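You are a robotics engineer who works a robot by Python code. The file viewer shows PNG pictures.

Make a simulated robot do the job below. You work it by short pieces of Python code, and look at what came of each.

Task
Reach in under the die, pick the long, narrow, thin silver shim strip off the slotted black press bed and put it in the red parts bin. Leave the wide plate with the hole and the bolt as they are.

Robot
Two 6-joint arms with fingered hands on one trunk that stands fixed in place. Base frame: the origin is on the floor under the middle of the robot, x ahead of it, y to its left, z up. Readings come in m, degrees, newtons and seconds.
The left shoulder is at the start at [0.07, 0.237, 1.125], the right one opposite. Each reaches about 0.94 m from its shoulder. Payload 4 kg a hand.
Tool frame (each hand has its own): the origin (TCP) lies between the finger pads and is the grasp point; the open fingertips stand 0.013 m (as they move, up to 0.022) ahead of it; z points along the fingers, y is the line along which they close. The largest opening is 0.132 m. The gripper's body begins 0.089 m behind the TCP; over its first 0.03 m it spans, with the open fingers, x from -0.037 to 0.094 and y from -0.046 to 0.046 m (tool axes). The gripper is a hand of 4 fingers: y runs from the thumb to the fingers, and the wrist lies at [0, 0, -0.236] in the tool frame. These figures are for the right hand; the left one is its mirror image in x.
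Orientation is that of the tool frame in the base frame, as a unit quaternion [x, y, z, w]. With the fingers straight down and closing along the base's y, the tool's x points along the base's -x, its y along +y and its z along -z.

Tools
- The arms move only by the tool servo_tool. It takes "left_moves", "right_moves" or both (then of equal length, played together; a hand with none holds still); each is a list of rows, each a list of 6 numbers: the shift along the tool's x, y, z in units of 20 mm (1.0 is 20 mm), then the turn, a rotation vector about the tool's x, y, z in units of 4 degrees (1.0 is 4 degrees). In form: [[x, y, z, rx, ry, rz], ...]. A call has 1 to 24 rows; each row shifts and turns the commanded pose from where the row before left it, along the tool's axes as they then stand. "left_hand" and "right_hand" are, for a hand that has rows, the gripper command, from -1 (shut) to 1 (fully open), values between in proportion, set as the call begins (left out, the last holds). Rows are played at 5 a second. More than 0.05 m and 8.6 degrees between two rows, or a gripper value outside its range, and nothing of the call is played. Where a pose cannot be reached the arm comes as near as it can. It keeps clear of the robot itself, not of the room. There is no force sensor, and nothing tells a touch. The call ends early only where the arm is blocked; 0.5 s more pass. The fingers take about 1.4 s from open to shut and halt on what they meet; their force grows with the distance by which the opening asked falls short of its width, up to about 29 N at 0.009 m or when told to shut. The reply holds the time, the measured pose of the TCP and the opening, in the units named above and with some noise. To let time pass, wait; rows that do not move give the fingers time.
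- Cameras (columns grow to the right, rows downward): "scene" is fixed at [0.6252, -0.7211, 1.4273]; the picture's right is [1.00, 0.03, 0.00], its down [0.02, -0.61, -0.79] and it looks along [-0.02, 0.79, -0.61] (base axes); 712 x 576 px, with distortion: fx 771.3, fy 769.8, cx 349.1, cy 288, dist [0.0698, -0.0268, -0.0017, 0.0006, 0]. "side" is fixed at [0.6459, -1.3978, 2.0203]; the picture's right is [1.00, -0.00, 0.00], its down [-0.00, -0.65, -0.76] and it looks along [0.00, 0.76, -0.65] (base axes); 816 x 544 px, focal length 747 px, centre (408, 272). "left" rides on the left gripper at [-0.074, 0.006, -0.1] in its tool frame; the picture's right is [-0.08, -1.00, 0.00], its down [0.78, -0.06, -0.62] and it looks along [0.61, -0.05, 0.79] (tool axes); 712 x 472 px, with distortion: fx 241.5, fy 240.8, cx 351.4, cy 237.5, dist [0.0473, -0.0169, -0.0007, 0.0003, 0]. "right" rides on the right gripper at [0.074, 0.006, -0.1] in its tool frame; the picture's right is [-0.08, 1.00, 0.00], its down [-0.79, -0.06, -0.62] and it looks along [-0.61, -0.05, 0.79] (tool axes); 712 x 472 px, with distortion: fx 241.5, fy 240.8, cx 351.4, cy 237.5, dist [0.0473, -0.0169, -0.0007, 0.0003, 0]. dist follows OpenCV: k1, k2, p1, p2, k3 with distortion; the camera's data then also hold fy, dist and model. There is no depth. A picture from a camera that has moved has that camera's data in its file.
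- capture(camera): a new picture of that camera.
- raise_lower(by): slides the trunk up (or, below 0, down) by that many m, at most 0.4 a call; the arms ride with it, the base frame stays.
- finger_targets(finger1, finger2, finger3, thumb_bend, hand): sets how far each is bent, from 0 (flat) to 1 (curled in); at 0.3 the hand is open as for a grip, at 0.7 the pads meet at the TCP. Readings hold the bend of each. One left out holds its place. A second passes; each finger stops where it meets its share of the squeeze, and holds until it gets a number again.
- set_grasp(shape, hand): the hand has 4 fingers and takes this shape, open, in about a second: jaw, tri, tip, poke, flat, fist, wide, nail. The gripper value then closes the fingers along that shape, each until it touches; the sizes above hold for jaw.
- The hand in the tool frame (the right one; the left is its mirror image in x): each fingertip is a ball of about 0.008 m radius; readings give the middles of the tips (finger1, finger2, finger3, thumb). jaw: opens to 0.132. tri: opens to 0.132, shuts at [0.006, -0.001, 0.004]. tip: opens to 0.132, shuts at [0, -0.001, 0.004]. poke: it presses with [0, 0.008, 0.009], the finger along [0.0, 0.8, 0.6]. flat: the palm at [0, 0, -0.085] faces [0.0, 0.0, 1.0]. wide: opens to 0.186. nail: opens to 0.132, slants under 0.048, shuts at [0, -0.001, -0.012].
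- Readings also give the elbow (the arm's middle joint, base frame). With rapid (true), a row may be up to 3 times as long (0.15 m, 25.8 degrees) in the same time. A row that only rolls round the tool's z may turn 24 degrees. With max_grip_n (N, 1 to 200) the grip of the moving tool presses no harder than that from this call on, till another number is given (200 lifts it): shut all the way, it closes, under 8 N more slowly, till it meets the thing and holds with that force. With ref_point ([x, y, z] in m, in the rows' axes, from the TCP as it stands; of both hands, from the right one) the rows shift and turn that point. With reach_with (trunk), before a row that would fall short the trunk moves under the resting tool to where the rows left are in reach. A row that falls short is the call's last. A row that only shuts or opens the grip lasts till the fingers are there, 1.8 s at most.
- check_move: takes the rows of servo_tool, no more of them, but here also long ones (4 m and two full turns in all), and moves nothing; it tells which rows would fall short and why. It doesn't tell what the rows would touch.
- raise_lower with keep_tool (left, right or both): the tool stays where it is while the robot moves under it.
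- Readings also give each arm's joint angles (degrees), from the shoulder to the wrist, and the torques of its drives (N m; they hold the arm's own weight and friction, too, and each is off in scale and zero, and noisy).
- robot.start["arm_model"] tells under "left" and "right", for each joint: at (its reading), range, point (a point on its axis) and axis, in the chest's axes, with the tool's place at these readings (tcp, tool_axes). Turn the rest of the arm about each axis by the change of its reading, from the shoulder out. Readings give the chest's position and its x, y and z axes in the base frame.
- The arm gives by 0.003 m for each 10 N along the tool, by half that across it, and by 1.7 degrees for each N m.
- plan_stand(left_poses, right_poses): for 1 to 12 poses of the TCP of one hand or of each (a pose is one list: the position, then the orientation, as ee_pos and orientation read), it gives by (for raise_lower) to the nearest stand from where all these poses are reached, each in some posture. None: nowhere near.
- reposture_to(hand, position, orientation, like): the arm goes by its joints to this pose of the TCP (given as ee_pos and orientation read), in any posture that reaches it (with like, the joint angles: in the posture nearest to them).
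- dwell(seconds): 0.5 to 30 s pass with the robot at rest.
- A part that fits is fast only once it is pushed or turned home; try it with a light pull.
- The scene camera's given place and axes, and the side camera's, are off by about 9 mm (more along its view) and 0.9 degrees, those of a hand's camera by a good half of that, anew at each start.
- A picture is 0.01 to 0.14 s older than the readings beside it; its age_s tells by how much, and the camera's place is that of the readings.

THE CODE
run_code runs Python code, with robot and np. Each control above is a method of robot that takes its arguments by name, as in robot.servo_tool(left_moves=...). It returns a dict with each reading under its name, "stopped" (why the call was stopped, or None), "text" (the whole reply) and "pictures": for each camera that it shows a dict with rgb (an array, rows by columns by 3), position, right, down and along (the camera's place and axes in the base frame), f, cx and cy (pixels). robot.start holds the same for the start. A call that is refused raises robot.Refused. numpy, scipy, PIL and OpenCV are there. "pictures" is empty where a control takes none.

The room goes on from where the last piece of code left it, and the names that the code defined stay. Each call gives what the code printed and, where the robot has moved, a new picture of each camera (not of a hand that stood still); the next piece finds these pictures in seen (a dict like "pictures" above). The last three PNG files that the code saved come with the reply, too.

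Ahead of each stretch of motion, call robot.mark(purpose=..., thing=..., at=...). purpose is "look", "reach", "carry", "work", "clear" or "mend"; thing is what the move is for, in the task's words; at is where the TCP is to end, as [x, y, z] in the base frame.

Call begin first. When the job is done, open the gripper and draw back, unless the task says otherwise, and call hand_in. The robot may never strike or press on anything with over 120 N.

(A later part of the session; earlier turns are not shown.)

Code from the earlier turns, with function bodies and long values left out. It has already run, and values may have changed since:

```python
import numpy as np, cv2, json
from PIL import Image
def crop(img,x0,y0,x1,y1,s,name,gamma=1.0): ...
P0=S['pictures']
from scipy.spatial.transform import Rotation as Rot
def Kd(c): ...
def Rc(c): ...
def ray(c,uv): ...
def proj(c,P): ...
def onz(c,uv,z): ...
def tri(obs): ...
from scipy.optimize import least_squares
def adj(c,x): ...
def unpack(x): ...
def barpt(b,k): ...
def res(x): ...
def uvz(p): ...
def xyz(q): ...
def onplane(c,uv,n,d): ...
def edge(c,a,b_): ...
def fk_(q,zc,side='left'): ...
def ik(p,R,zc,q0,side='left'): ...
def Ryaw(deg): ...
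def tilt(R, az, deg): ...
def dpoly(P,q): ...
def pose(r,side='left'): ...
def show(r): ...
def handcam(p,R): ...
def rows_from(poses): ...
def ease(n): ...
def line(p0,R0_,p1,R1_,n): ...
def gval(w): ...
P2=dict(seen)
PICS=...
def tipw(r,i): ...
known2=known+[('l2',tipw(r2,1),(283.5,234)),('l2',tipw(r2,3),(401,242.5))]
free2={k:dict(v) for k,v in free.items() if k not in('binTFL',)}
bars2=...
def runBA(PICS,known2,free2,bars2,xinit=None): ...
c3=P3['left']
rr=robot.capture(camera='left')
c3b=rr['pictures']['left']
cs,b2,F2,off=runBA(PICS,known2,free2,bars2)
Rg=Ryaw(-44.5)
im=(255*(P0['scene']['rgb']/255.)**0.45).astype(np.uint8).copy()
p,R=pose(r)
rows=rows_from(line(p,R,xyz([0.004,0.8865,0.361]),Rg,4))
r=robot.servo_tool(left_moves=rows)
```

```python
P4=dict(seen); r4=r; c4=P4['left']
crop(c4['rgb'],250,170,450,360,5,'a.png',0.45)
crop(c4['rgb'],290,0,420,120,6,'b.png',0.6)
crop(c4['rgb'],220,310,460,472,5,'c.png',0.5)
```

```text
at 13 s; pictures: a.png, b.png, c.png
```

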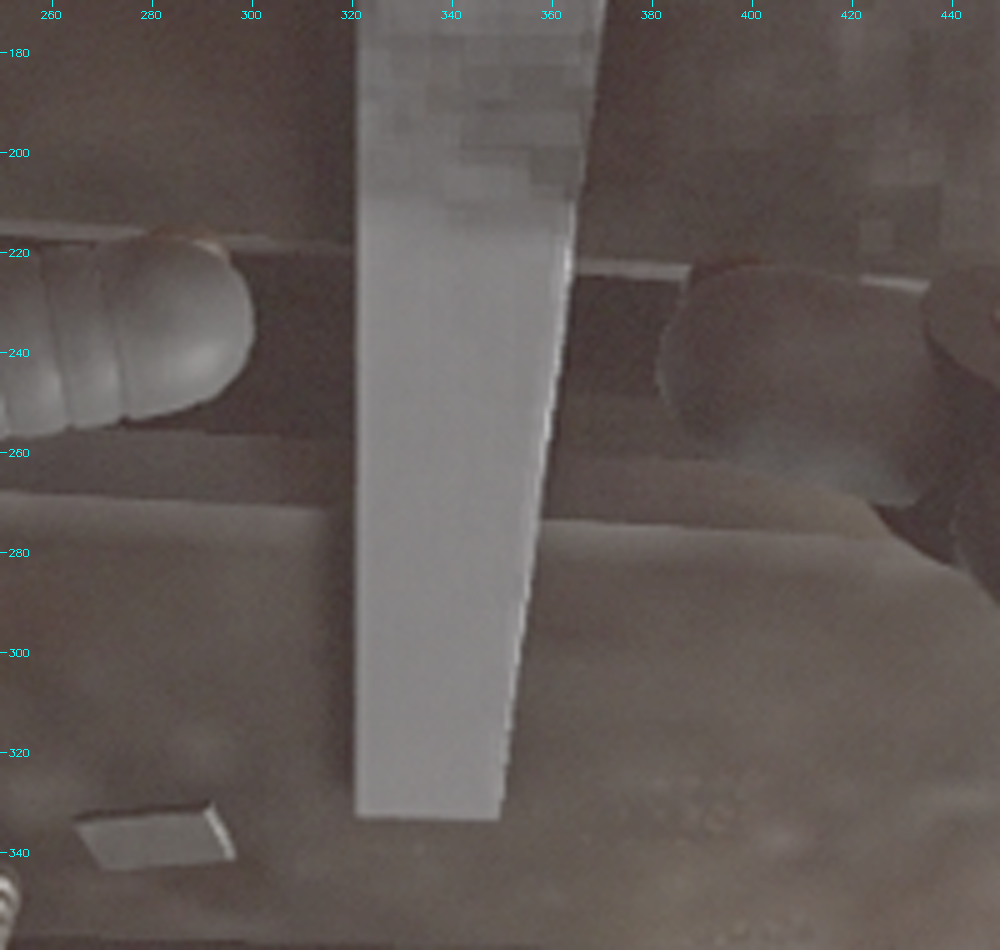

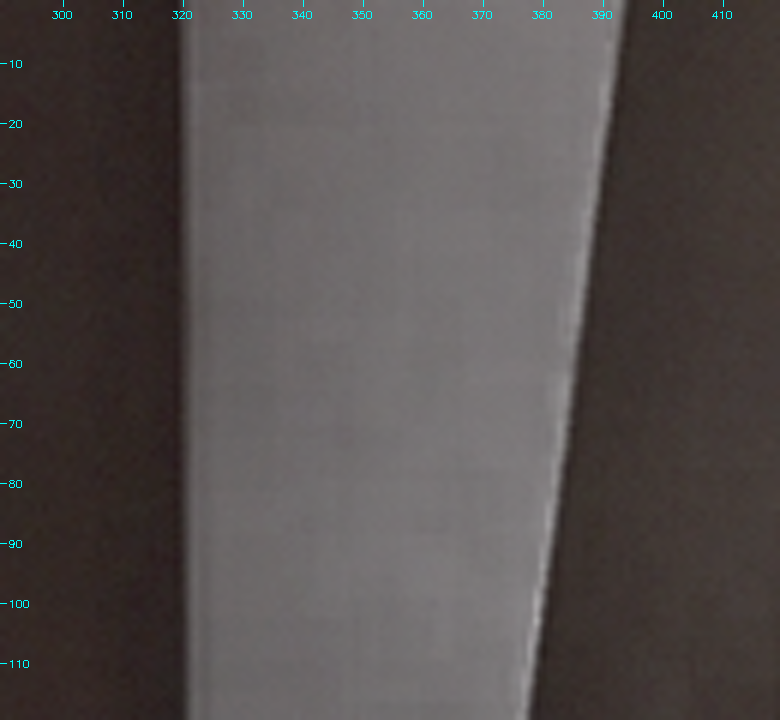

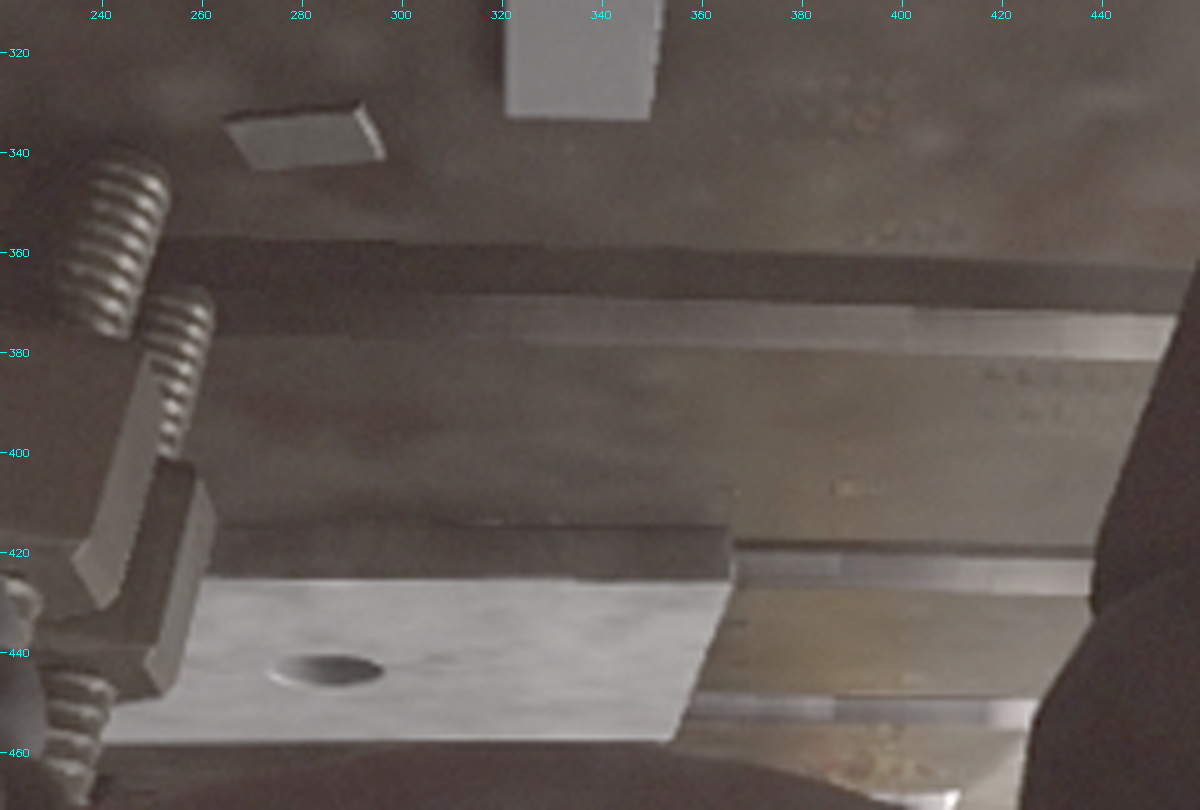

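```python
PICS['l4']=('left',c4)
free2['hole']['l4']=(285,443.5); free2['plateL']['l4']=(354,457.5); free2['plateR']['l4']=(365.5,425.5)
free2['chipA']['l4']=(291.3,330.7); free2['chipB']['l4']=(296,341); free2['chipC']['l4']=(270.5,343.3)
free2['s2B']={'l3':(248.7,336.7),'l4':(320.8,332.5)}; free2['s2F']={'l3':(275.5,336.9),'l4':(349.3,333.3)}
cs,b2,F2,off=runBA(PICS,known2,free2,bars2); print()
for z in (0.350,0.352,0.354,0.356):
    far4=np.array([uvz(onz(cs['l4'],uv,z)) for uv in [(320.3,1),(321,119),(321,220),(320.8,332.5)]])
    near4=np.array([uvz(onz(cs['l4'],uv,z)) for uv in [(393.6,1),(377.5,119),(363.8,220),(349.3,333.3)]])
    far=np.array([uvz(onz(cs['l3'],uv,z)) for uv in [(122,1),(171,130),(204,217),(248.7,336.7)]])
    print(z,'far4',far4[:,:2].round(4).tolist(),'near4',near4[:,:2].round(4).tolist(),'far3',far[:,1])
    print('  bar edge',uvz(onz(cs['l4'],(370,221.5),z-0.003)),uvz(onz(cs['l4'],(370,273.5),z-0.003)))
print('tips',uvz(tipw(r4,1)),uvz(tipw(r4,3)))
for uv,i in (((283.5,234),1),((401,242.5),3)): print(uvz(onz(cs['l4'],uv,tipw(r4,i)[2])))
```

```text
cost 38.32748419496829 bars [-0.1522  0.6937  0.3449] -45.12047424171522 [0.1523 0.1125]
[[-0.0011  0.0006 -0.0088  0.0084  0.0007  0.0044]
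 [-0.0063  0.0026  0.003   0.0041 -0.0025  0.0055]
 [ 0.0052  0.0043  0.009   0.0002  0.0105  0.0044]
 [ 0.0004  0.0018  0.0051 -0.0018 -0.0006  0.0064]]
binBR [0.34   0.7162 0.3556] [0.0022 0.0063 0.0067] {'scene': [0.2, 0.2], 'side': [-0.1, 0.2], 'right': [0.3, 0.0]}
labBR [0.3214 0.7101 0.3861] [0.002  0.0064 0.0063] {'scene': [0.1, 0.3], 'side': [0.1, 0.1], 'right': [0.2, 0.0]}
labTR [0.3228 0.7085 0.4116] [0.002  0.0061 0.0059] {'scene': [0.1, -0.0], 'side': [-0.1, 0.2], 'right': [0.1, -0.0]}
binTFR [0.3339 0.7168 0.4713] [0.002  0.0059 0.0051] {'scene': [-0.3, -0.8], 'side': [-0.5, -0.7], 'right': [-0.7, 0.1]}
binTBR [0.3132 0.9286 0.4873] [0.0071 0.0358 0.0293] {'scene': [0.0, 0.2], 'side': [-0.1, -0.4]}
plateL [-0.4548  0.835   0.3601] [0.0024 0.003  0.0022] {'scene': [0.0, -0.2], 'side': [0.1, -0.1], 'l2': [-0.5, 0.6], 'l3': [0.1, -0.8], 'l4': [0.5, 0.1]}
plateR [-0.2954  0.8349  0.3598] [0.0024 0.003  0.0021] {'scene': [-0.1, -1.5], 'side': [0.8, -0.6], 'l2': [-0.9, 1.6], 'l3': [0.1, -1.2], 'l4': [1.3, -0.2]}
hole [-0.3766  0.9402  0.3598] [0.0023 0.0034 0.0021] {'scene': [0.3, 0.0], 'side': [0.1, 0.3], 'l2': [-0.0, 0.7], 'l3': [0.6, -0.6], 'l4': [-0.4, 0.3]}
shimFL [-0.0781  0.813   0.3529] [0.002  0.0027 0.0033] {'scene': [0.0, -0.2], 'side': [-0.3, -0.2], 'l2': [0.0, -0.2]}
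shimBL [-0.0789  0.8357  0.352 ] [0.002  0.0032 0.0036] {'scene': [0.0, 0.0], 'side': [-0.1, -0.2], 'l2': [0.0, -0.1]}
hex [0.4727 0.4731 0.914 ] [0.0021 0.0335 0.0244] {'scene': [0.1, 0.0], 'side': [-0.1, -0.1]}
wire [-0.6163  0.493   0.2033] [0.0034 0.0043 0.0038] {'scene': [0.1, -0.2], 'side': [-0.2, 0.3], 'l2': [0.0, -0.0]}
stripR [0.7483 0.591  0.9747] [0.0042 0.0091 0.0071] {'scene': [-0.0, -0.1], 'side': [0.0, 0.3]}
upcorner [0.3085 0.6184 1.124 ] [0.0014 0.0136 0.0055] {'scene': [0.1, 0.0], 'side': [-0.1, -0.0]}
wire2 [-0.1508  0.502   0.2038] [0.0018 0.0016 0.0028] {'scene': [0.4, 0.3], 'side': [0.2, -0.3], 'left': [0.3, 0.9], 'l1': [-0.6, -0.1], 'l2': [0.3, 0.9], 'l3': [-0.0, -1.1]}
chipA [-0.1051  0.9162  0.3522] [0.0016 0.0024 0.0022] {'l2': [-0.4, 0.3], 'l3': [0.0, -0.7], 'l4': [0.2, 0.4]}
chipB [-0.1199  0.9134  0.352 ] [0.0017 0.0025 0.0022] {'l2': [-0.5, 0.2], 'l3': [0.1, -0.3], 'l4': [0.2, 0.2]}
chipC [-0.1209  0.9332  0.354 ] [0.0017 0.0027 0.0022] {'l2': [0.9, -0.0], 'l3': [-0.3, -0.3], 'l4': [-0.2, 0.3]}
s2B [-0.1019  0.8938  0.3548] [0.0019 0.0024 0.0022] {'l3': [-0.0, -0.3], 'l4': [0.0, 0.3]}
s2F [-0.101   0.8723  0.3552] [0.002  0.0022 0.0022] {'l3': [-0.0, -0.2], 'l4': [0.0, 0.2]}
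scene [0.1 0.2]; side [ 0.  -0.1]; scene [-0.2 -0.6]; side [-0.2  0.3]; scene [-0.7  2.3]; side [0.2 1.5]; side [-0.2 -0.2]; scene [0.3 0.7]; scene [0.4 0.7]; l2 [-2.8  3. ]; l2 [-0.2  0.6]; 
0.35 far4 [[0.0784, 0.8959], [0.0456, 0.8955], [-0.0025, 0.8952], [-0.1097, 0.8941]] near4 [[0.0803, 0.8735], [0.0474, 0.8732], [-0.0008, 0.8729], [-0.1095, 0.8716]] far3 [0.8986 0.8981 0.898  0.897 ]
  bar edge [-0.0035  0.869   0.347 ] [-0.0437  0.8636  0.347 ]
0.352 far4 [[0.0782, 0.8957], [0.046, 0.8953], [-0.0011, 0.895], [-0.1063, 0.894]] near4 [[0.0801, 0.8737], [0.0479, 0.8735], [0.0006, 0.8732], [-0.1061, 0.8719]] far3 [0.8973 0.8968 0.8967 0.8957]
  bar edge [-0.0021  0.8694  0.349 ] [-0.0416  0.864   0.349 ]
0.354 far4 [[0.078, 0.8956], [0.0465, 0.8952], [0.0002, 0.8948], [-0.1029, 0.8938]] near4 [[0.0799, 0.874], [0.0483, 0.8738], [0.0019, 0.8734], [-0.1027, 0.8722]] far3 [0.896  0.8955 0.8954 0.8944]
  bar edge [-0.0008  0.8697  0.351 ] [-0.0395  0.8645  0.351 ]
0.356 far4 [[0.0778, 0.8954], [0.0469, 0.895], [0.0016, 0.8947], [-0.0995, 0.8937]] near4 [[0.0797, 0.8743], [0.0487, 0.874], [0.0032, 0.8737], [-0.0993, 0.8725]] far3 [0.8946 0.8941 0.8941 0.8931]
  bar edge [0.0006 0.87   0.353 ] [-0.0374  0.8649  0.353 ]
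tips [0.0014 0.9097 0.3716] [0.003 0.856 0.373]
[0.0037 0.9094 0.3716]
[0.0039 0.8583 0.373 ]
at 13 s; pictures: none, as the robot has not moved
```

```python
p,R=pose(r)
d=xyz([0.0035,0.885,0.3455])-p
rows=[np.r_[R.T@(d*f)/0.02,0,0,0].tolist() for f in (0.45,0.35,0.2)]
r=robot.servo_tool(left_moves=rows); show(r)
```

```text
stopped None t 14.0 pos [0.6314 0.6237 0.3467] uvz [0.0054 0.8875 0.3467] width 0.0364 bend [0.02, 0.64, 0.02, 0.46]
axes [[-0.711, 0.703, -0.002], [0.703, 0.711, 0.001], [0.002, -0.001, -1.0]] q [61.0, 34.5, 0.0, 23.5, 15.9, -89.0, 14.1] chest [0.0007, -0.0007, 0.7342]
tips [[-0.0226, 0.1023, -0.0115], [-0.0001, 0.0251, -0.0112], [0.0232, 0.1007, -0.0091], [0.0, -0.028, -0.0132]] tau [20.33, 6.91, -0.3, 6.16, 0.01, 0.49, -0.26]
at 14 s; pictures: scene, left, side
```

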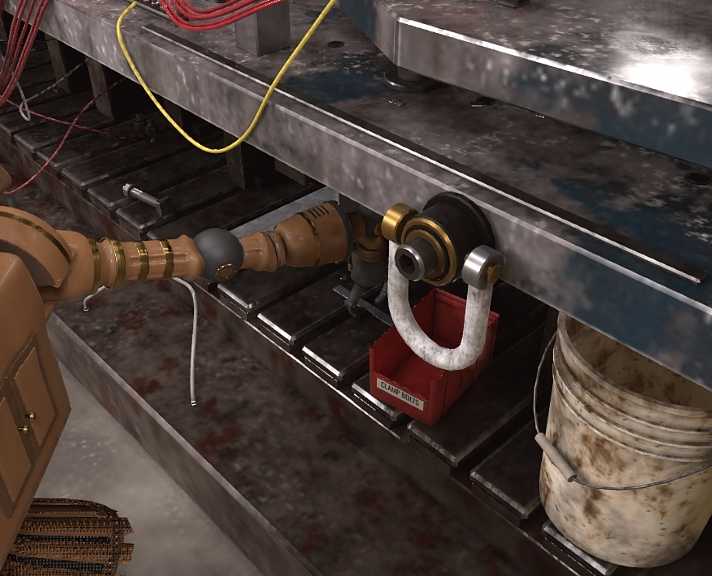

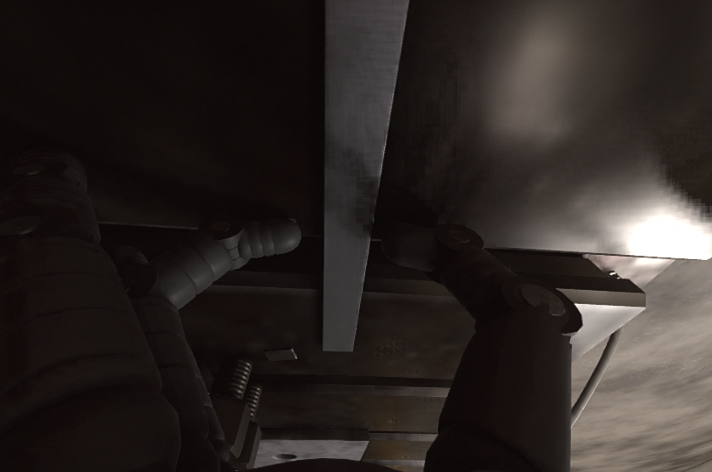

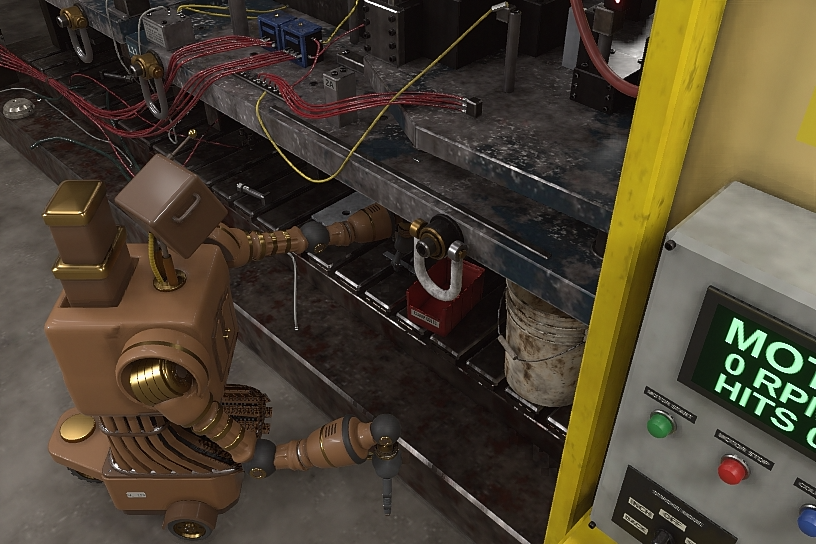

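```python
P5=dict(seen); r5=r; c5=P5['left']
a=np.vstack([c4['rgb'][195:295,190:500],c5['rgb'][195:295,190:500]])
crop(a,0,0,310,200,4,'a.png',0.42)
g4=cv2.cvtColor(c4['rgb'],cv2.COLOR_RGB2GRAY).astype(np.float32); g5=cv2.cvtColor(c5['rgb'],cv2.COLOR_RGB2GRAY).astype(np.float32)
def shift(x0,y0,x1,y1):
    T=cv2.resize(g4[y0:y1,x0:x1],None,fx=5,fy=5,interpolation=cv2.INTER_CUBIC); I=cv2.resize(g5[y0-6:y1+6,x0-6:x1+6],None,fx=5,fy=5,interpolation=cv2.INTER_CUBIC)
    m=cv2.matchTemplate(I,T,cv2.TM_CCOEFF_NORMED); _,v,_,l=cv2.minMaxLoc(m); return (np.array(l)-30)/5,round(v,2)
print('f2 tip',shift(255,222,298,250),'f2 joint',shift(205,220,245,240),'thumb joint',shift(440,226,478,246),'thumb base',shift(510,280,570,320))
```

```text
f2 tip (array([0.4, 0.6]), 0.98) f2 joint (array([0.8, 0. ]), 0.95) thumb joint (array([-0.2,  0.2]), 0.78) thumb base (array([4.8, 3.6]), 0.85)
at 14 s; pictures: a.png
```

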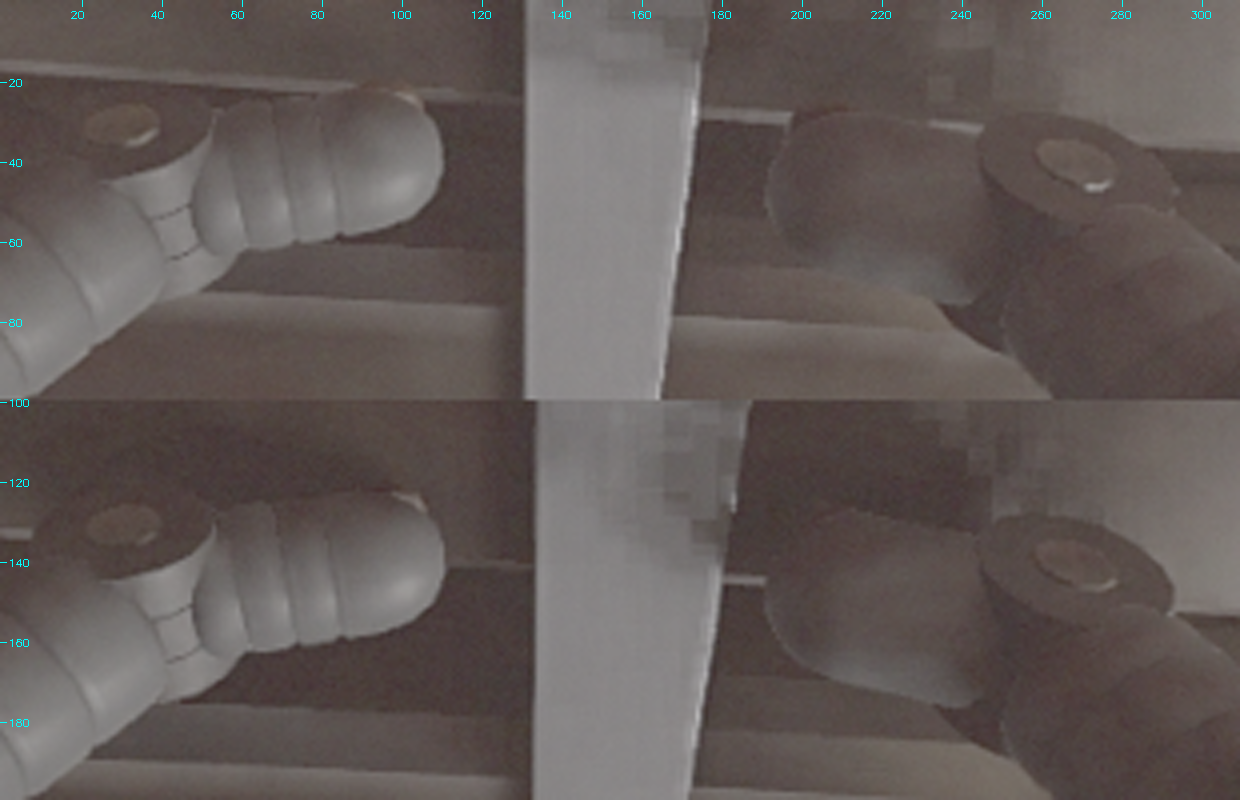

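```python
r=robot.servo_tool(left_moves=[[0,0,0,0,0,0]],left_hand=-1,max_grip_n=8); show(r)
crop(r['pictures']['left']['rgb'],220,150,500,370,4,'a.png',0.45) if 'left' in r['pictures'] else None
```

```text
stopped None t 14.7 pos [0.6316 0.6238 0.3466] uvz [0.0055 0.8877 0.3466] width 0.0255 bend [0.01, 0.7, 0.03, 0.51]
axes [[-0.711, 0.703, -0.002], [0.703, 0.711, 0.001], [0.002, -0.001, -1.0]] q [61.1, 34.5, 0.0, 23.4, 15.9, -89.0, 14.1] chest [0.0008, -0.0007, 0.7341]
tips [[-0.0226, 0.1023, -0.0115], [0.0, 0.0189, -0.0114], [0.0229, 0.1001, -0.01], [-0.001, -0.0217, -0.0136]] tau [19.93, 7.18, -0.3, 6.23, 0.16, 0.29, -0.19]
at 15 s; pictures: scene, left, side
```

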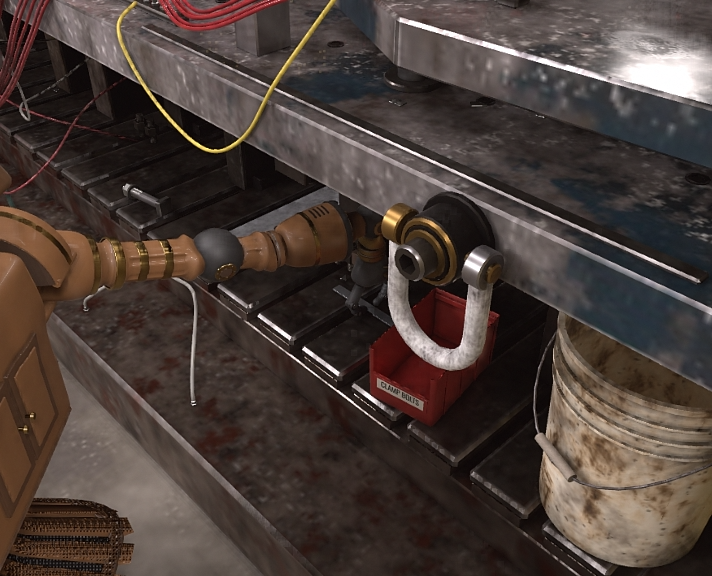

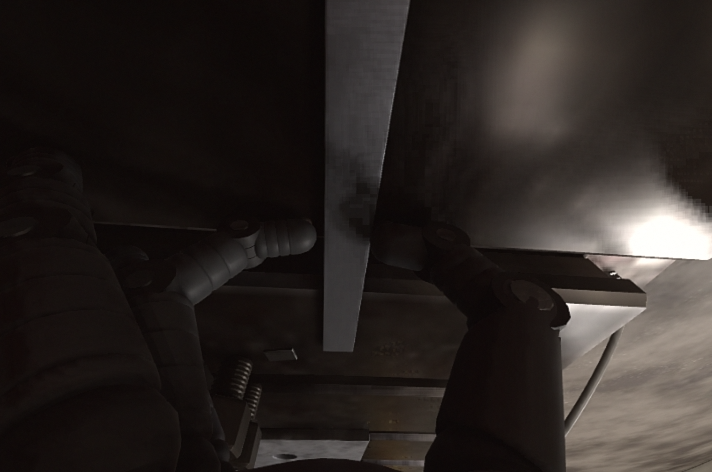

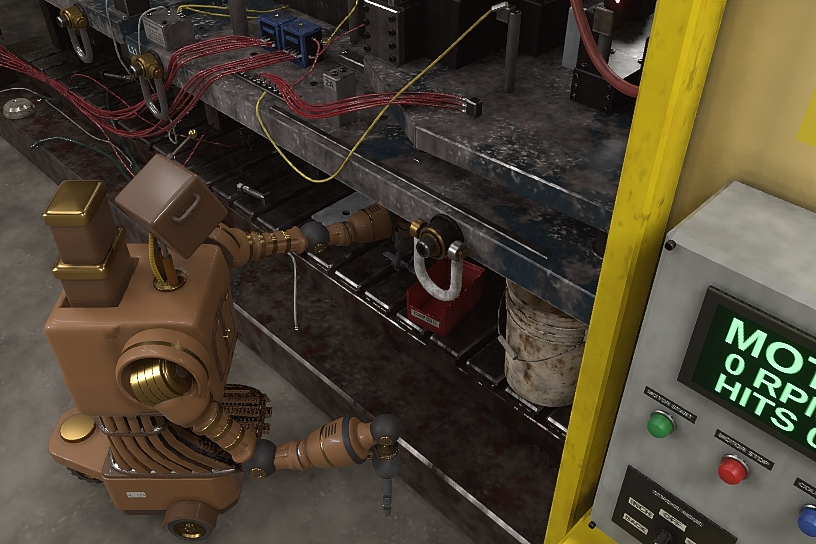

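```python
r=robot.dwell(seconds=0.8); show(r)
c=robot.capture(camera='left')['pictures']['left']
crop(c['rgb'],220,150,500,370,4,'a.png',0.45)
```

```text
stopped None t 15.5 pos [0.6319 0.624  0.3467] uvz [0.0056 0.8881 0.3467] width 0.017 bend [0.04, 0.72, 0.06, 0.52]
axes [[-0.711, 0.703, -0.001], [0.703, 0.711, 0.003], [0.003, 0.001, -1.0]] q [61.0, 34.5, 0.0, 23.5, 15.9, -88.9, 14.1] chest [0.0008, -0.0007, 0.7341]
tips [[-0.0229, 0.1004, -0.0098], [-0.0006, 0.0141, -0.0122], [0.0229, 0.0971, -0.0071], [-0.0004, -0.0212, -0.0127]] tau [19.31, 7.22, -0.42, 6.09, 0.43, 0.08, -0.2]
at 15 s; pictures: scene, left, side, a.png
```

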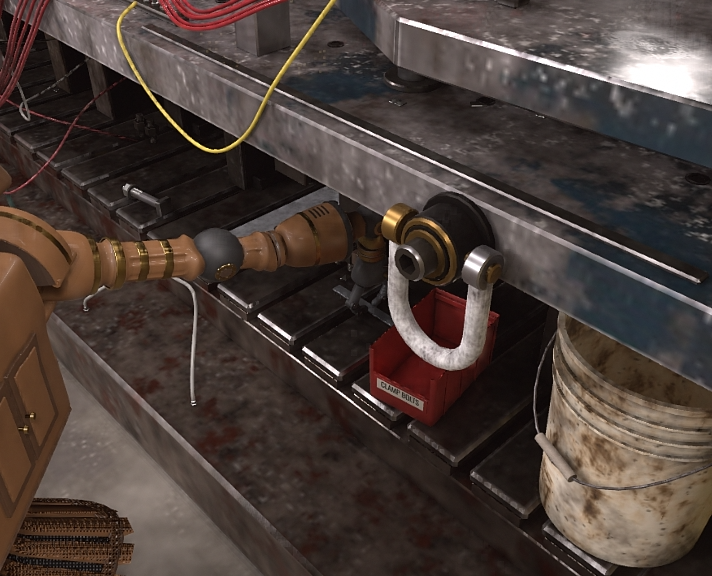

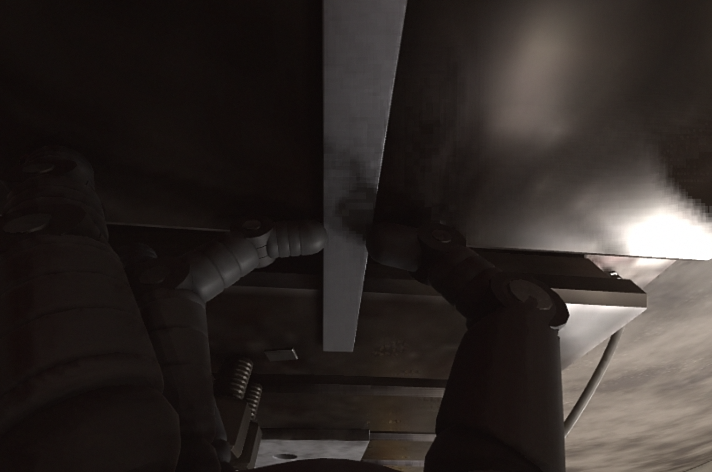

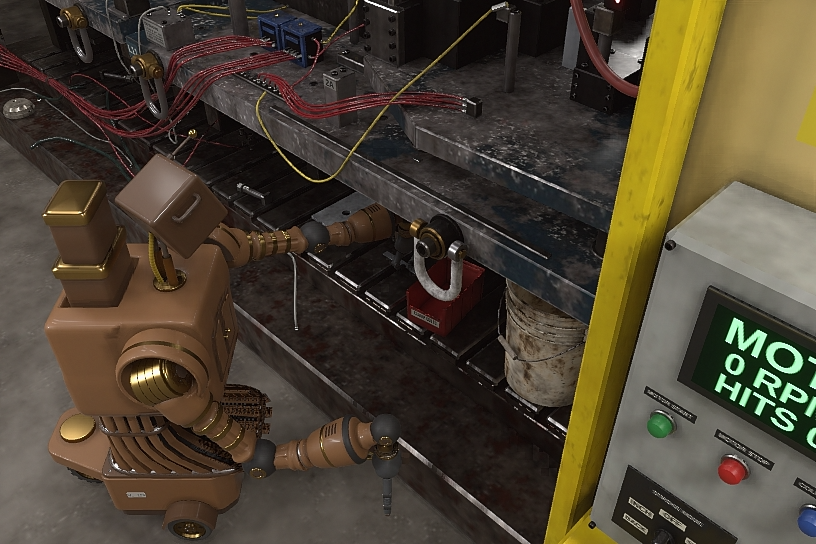

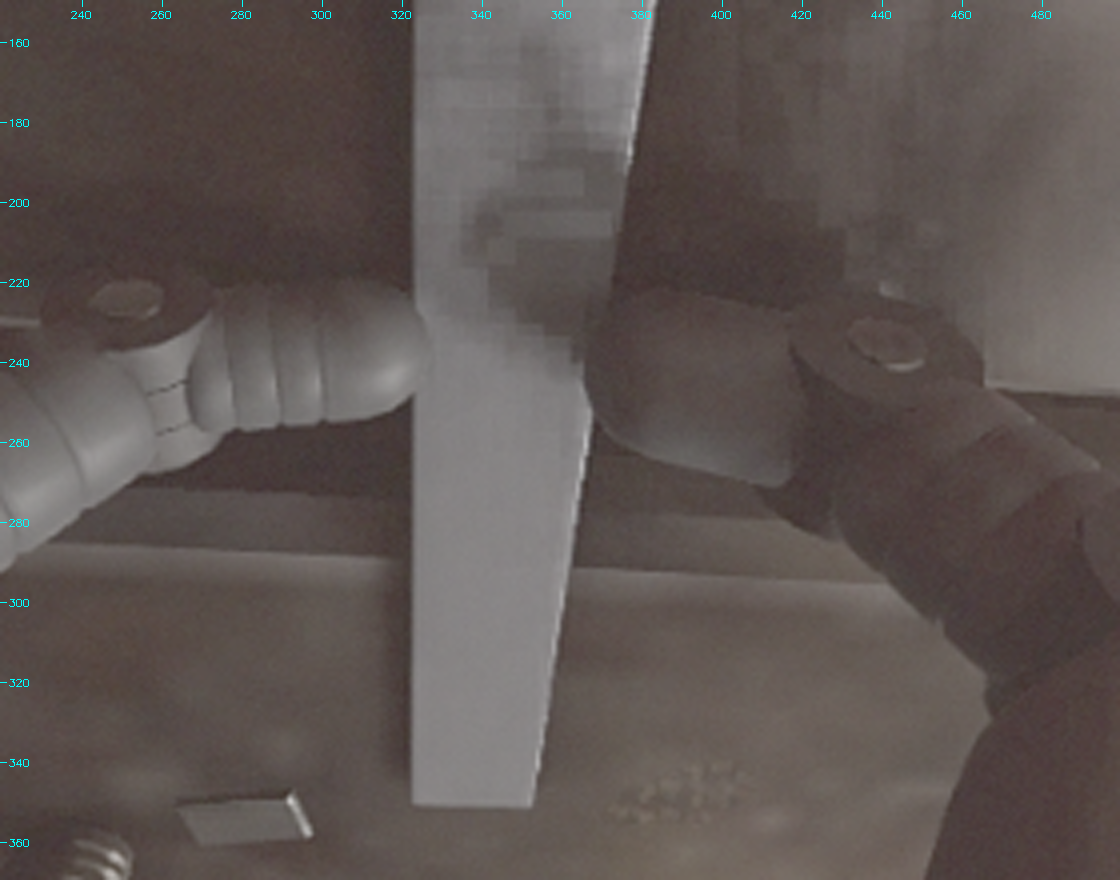

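```python
P6=dict(seen); r6=r
robot.mark(purpose='carry',thing='shim strip to the red parts bin',at=xyz([0.247,0.822,0.39]).tolist())
r=robot.servo_tool(left_moves=[[0,0,-0.4,0,0,0]]*5); show(r)
```

```text
stopped None t 17.0 pos [0.6293 0.6231 0.3846] uvz [0.0044 0.8856 0.3846] width 0.0127 bend [0.19, 0.72, 0.19, 0.53]
axes [[-0.711, 0.703, -0.002], [0.703, 0.711, 0.001], [0.002, -0.001, -1.0]] q [59.6, 35.6, 0.0, 32.1, 17.2, -96.2, 15.7] chest [0.0012, -0.0004, 0.7341]
tips [[-0.0234, 0.0853, 0.0007], [0.0003, 0.0125, -0.0097], [0.0227, 0.0842, 0.0019], [-0.0004, -0.0195, -0.0126]] tau [23.11, 8.12, -0.26, 7.16, 0.12, 0.2, -0.24]
at 17 s; pictures: scene, left, side
```

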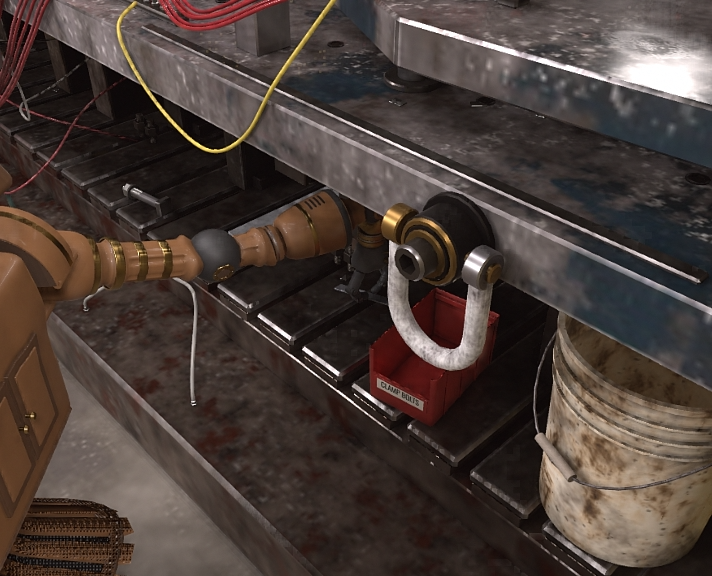

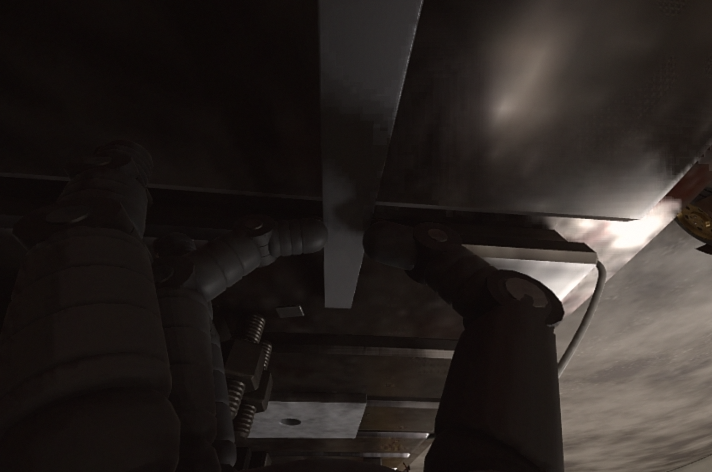

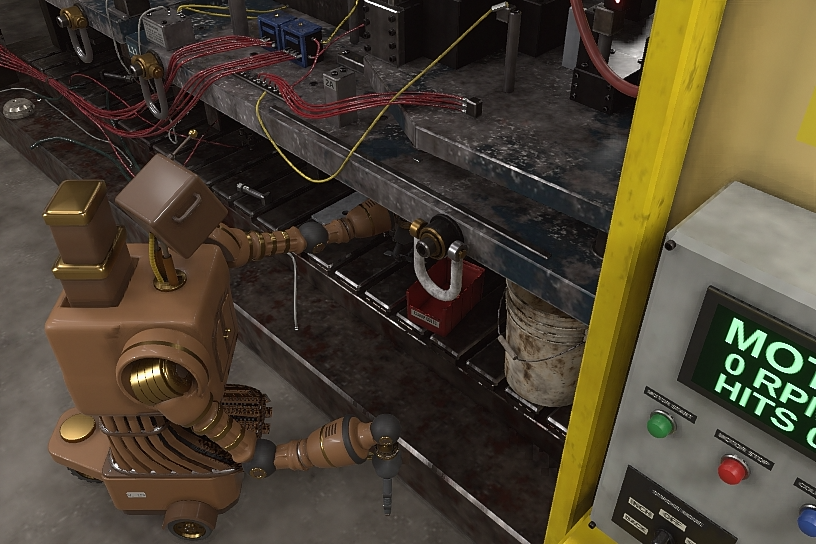

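```python
P7=dict(seen); r7=r; c7=P7['left']
crop(c7['rgb'],230,150,480,350,5,'a.png',0.42)
crop(P7['scene']['rgb'],310,230,420,350,8,'b.png',0.5)
crop(c7['rgb'],290,0,450,150,5,'c.png',0.5)
```

```text
at 17 s; pictures: a.png, b.png, c.png
```

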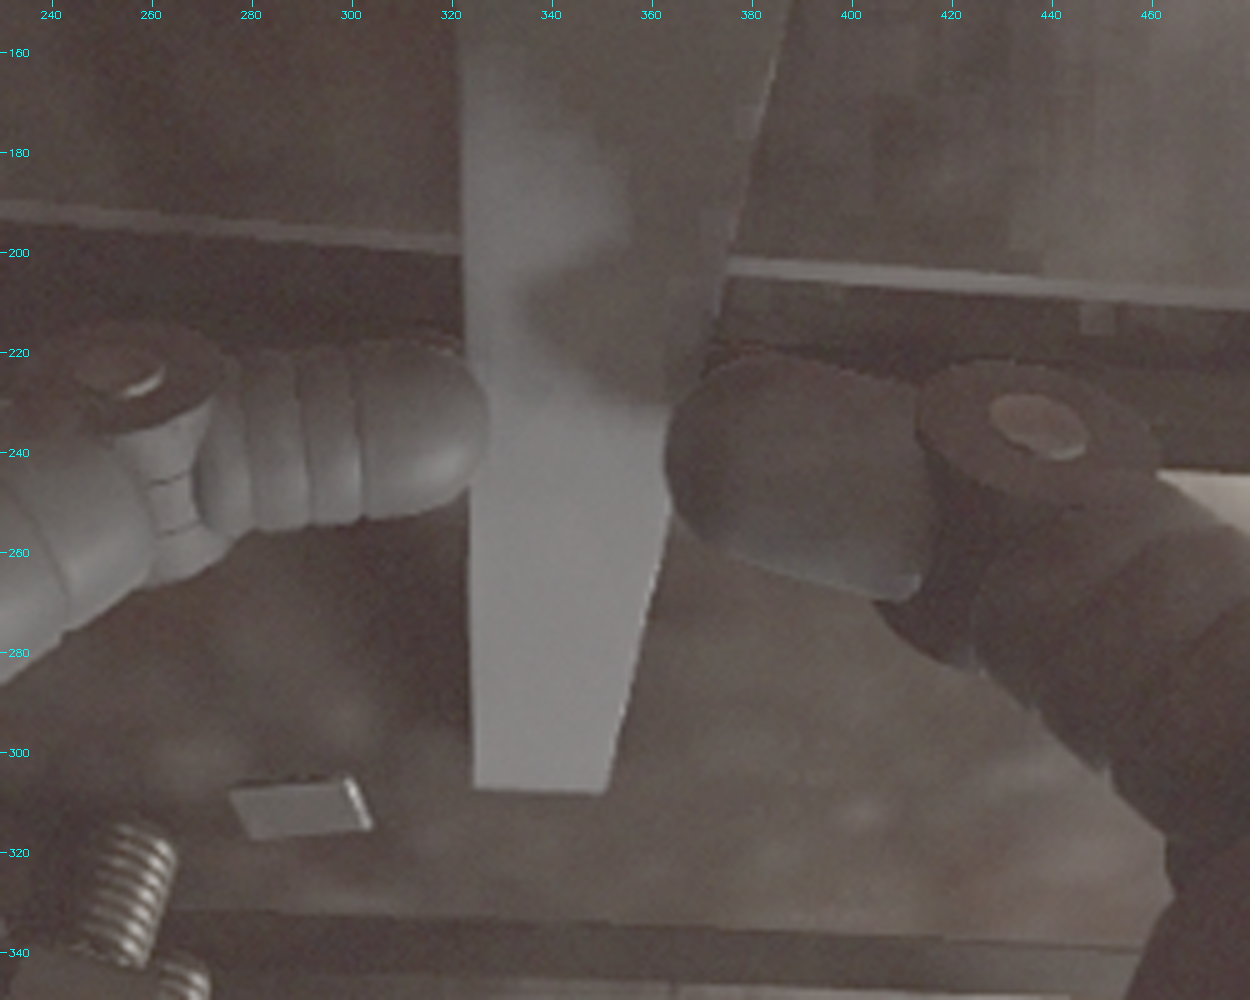

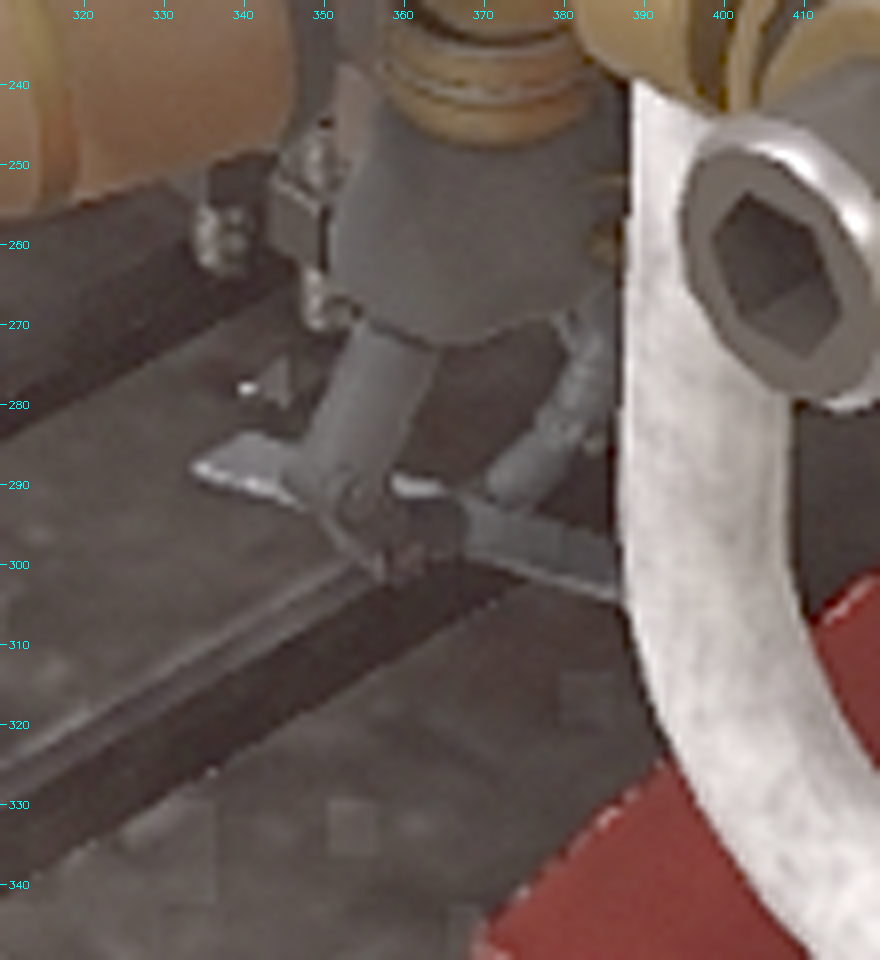

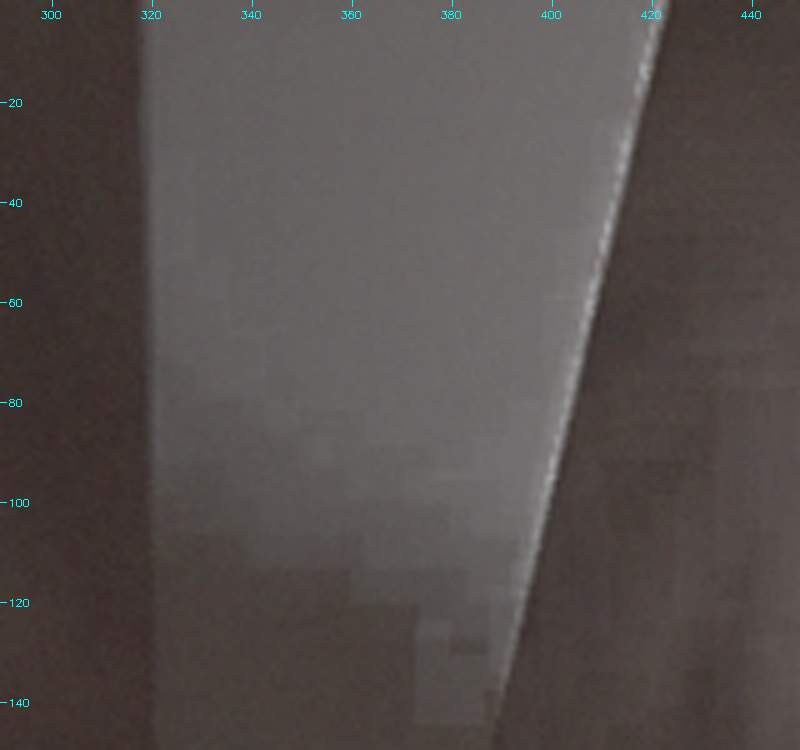

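```python
def cal(c): return adj(c,off['left'])
def fitshim(c,r,farpts,nearpts,endpts,W=0.0218,x0=None):
    c=cal(c); p,R=pose(r)
    def frame(x):
        Rs=Rot.from_euler('zyx',[x[2],x[3],0]).as_matrix(); return np.array([0,x[0],x[1]]),Rs
    def f(x):
        o,Rs=frame(x); n=R@Rs[:,2]; O=p+R@o; out=[]
        for pts,s in ((farpts,1),(nearpts,-1)):
            for uv in pts:
                q=onplane(c,uv,n,n@O); out.append((q-O)@(R@Rs[:,1])-s*W/2)
        return np.array(out)*1000
    s=least_squares(f,[0,0,0,-0.2],x_scale=[.001,.001,.01,.01]); o,Rs=frame(s.x); n=R@Rs[:,2]; O=p+R@o
    E=[onplane(c,uv,n,n@O) for uv in endpts]
    print('y,z in tool',s.x[:2],'yaw,pitch',np.degrees(s.x[2:]),'res',s.fun.round(2),'end along',[round((e-O)@(R@Rs[:,0]),4) for e in E],'end uvz',[uvz(e) for e in E])
    return s.x
fitshim(c7,r7,[(318,1),(320,100),(322.3,200),(324.5,307)],[(423.5,1),(400,100),(376.5,200),(351,308)],[(324.5,307),(351,308)])
fitshim(c4,r4,[(320.3,1),(321,119),(321,220),(320.8,332.5)],[(393.6,1),(377.5,119),(363.8,220),(349.3,333.3)],[(320.8,332.5),(349.3,333.3)])
```

```text
y,z in tool [-0.0022 -0.0034] yaw,pitch [  0.0688 -15.9747] res [-0.06  0.03  0.05 -0.02  0.02  0.02 -0.06  0.02] end along [np.float64(0.1061), np.float64(0.106)] end uvz [array([-0.0976,  0.8939,  0.3586]), array([-0.0974,  0.8721,  0.3586])]
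y,z in tool [0.     0.0081] yaw,pitch [-0.2201  0.2902] res [ 0.03 -0.06  0.03 -0.   -0.09  0.01  0.14 -0.06] end along [np.float64(0.107), np.float64(0.1069)] end uvz [array([-0.1045,  0.8939,  0.3531]), array([-0.1042,  0.8721,  0.3531])]
at 17 s; pictures: none, as the robot has not moved
```

```python
def edges(c,ys,x0=290,x1=450):
    g=cv2.GaussianBlur(cv2.cvtColor(c['rgb'],cv2.COLOR_RGB2GRAY).astype(np.float32),(0,0),1.0); g=np.log(g+8); out=[]
    for y in ys:
        d=np.diff(g[max(y-1,0):y+2,x0:x1].mean(0)); i=np.argmax(d); j=np.argmin(d)
        sub=lambda k:k+0.5*(d[k-1]-d[k+1])/(d[k-1]-2*d[k]+d[k+1]) if 0<k<len(d)-1 else k
        out.append((y,round(float(x0+sub(i)+.5),1),round(float(x0+sub(j)+.5),1)))
    return out
r=robot.dwell(seconds=1.0); show(r)
c8=robot.capture(camera='left')['pictures']['left']
print(edges(c7,[2,50,100,170,280,300])); print(edges(c8,[2,50,100,170,280,300]))
crop(c8['rgb'],230,150,480,350,5,'a.png',0.42)
```

```text
stopped None t 18.0 pos [0.6293 0.623  0.3844] uvz [0.0045 0.8855 0.3844] width 0.0127 bend [0.25, 0.72, 0.19, 0.53]
axes [[-0.711, 0.703, -0.002], [0.703, 0.711, 0.001], [0.002, -0.001, -1.0]] q [59.6, 35.6, 0.0, 32.0, 17.2, -96.2, 15.7] chest [0.0012, -0.0003, 0.7341]
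tips [[-0.023, 0.078, 0.0041], [0.0003, 0.0125, -0.0097], [0.0226, 0.0834, 0.0024], [-0.0004, -0.0195, -0.0126]] tau [22.48, 8.51, -0.21, 7.68, 0.18, 0.11, -0.21]
[(2, 317.5, 423.0), (50, 318.9, 411.7), (100, 319.3, 399.8), (170, 321.8, 383.3), (280, 323.3, 357.5), (300, 323.9, 352.9)]
[(2, 317.7, 423.0), (50, 319.1, 411.7), (100, 319.4, 399.9), (170, 321.7, 383.2), (280, 323.3, 357.5), (300, 323.9, 352.8)]
at 18 s; pictures: scene, side, a.png
```

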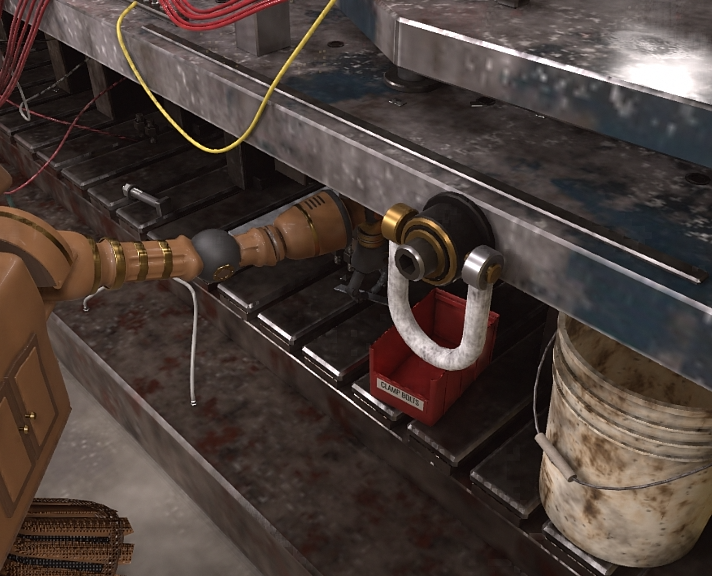

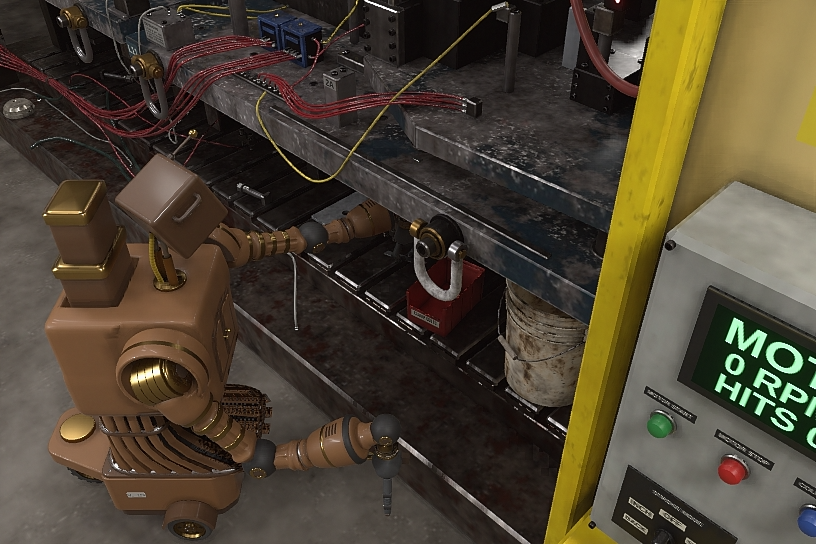

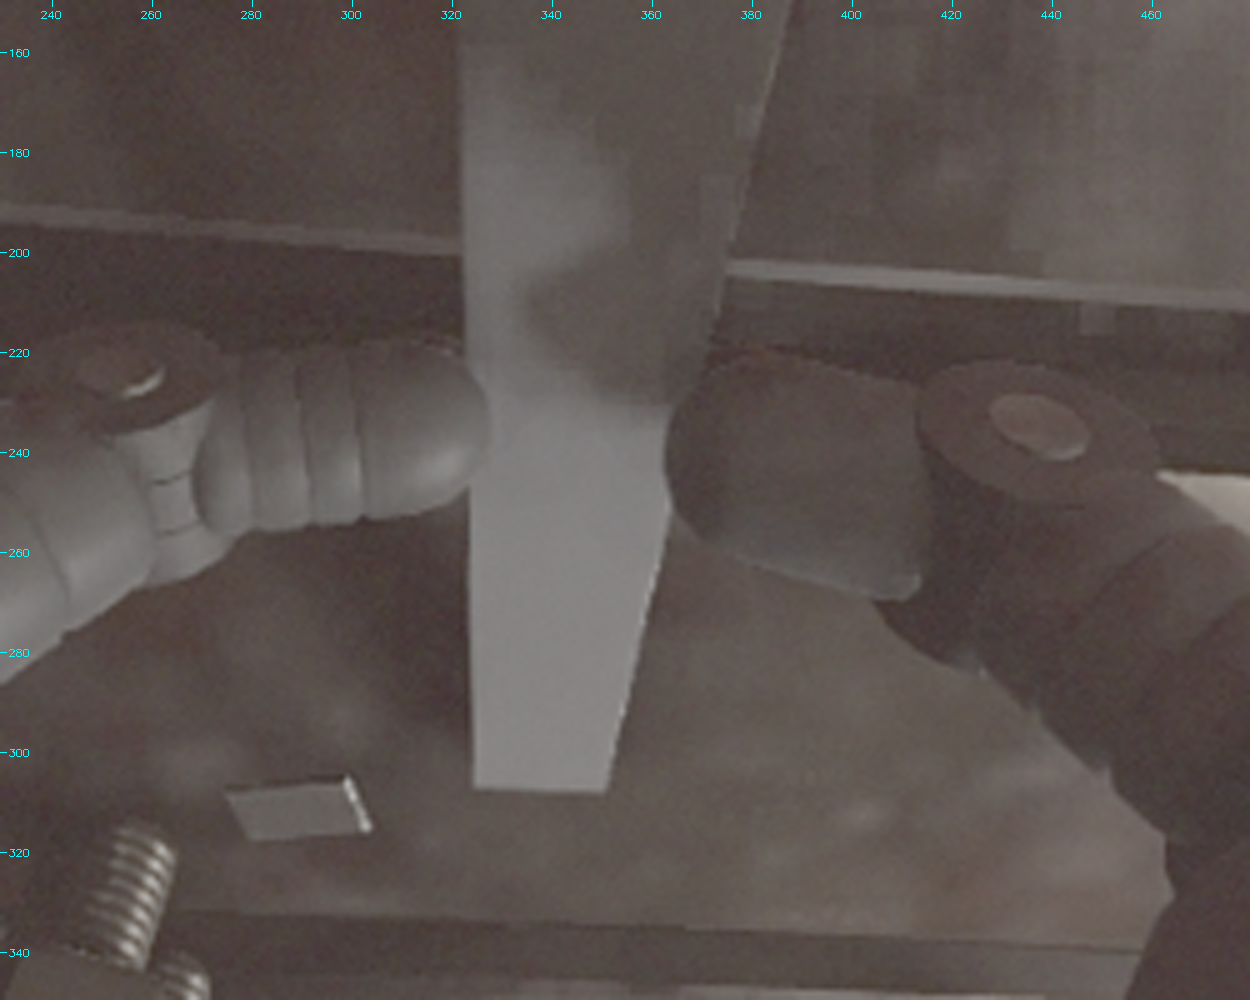

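```python
r=robot.servo_tool(left_moves=[[0,0,-0.4,0,0,0]]*4); show(r)
c9=r['pictures']['left'] if 'left' in r['pictures'] else robot.capture(camera='left')['pictures']['left']
print(edges(c9,[2,50,100,170,280,300]))
crop(c9['rgb'],230,150,480,350,5,'a.png',0.42)
```

```text
stopped None t 19.1 pos [0.6301 0.6238 0.4165] uvz [0.0045 0.8866 0.4165] width 0.0127 bend [0.25, 0.72, 0.19, 0.53]
axes [[-0.711, 0.703, 0.0], [0.703, 0.711, 0.0], [0.0, 0.0, -1.0]] q [60.5, 36.3, 0.0, 35.7, 17.2, -100.7, 16.1] chest [0.0011, -0.0003, 0.7341]
tips [[-0.023, 0.078, 0.0041], [0.0003, 0.0125, -0.0097], [0.0226, 0.0834, 0.0024], [-0.0004, -0.0195, -0.0126]] tau [22.67, 7.5, -0.35, 7.38, 0.12, 0.23, -0.26]
[(2, 317.4, 423.4), (50, 318.8, 412.0), (100, 319.5, 400.2), (170, 322.1, 383.5), (280, 323.6, 307.2), (300, 323.8, 352.6)]
at 19 s; pictures: scene, left, side, a.png
```

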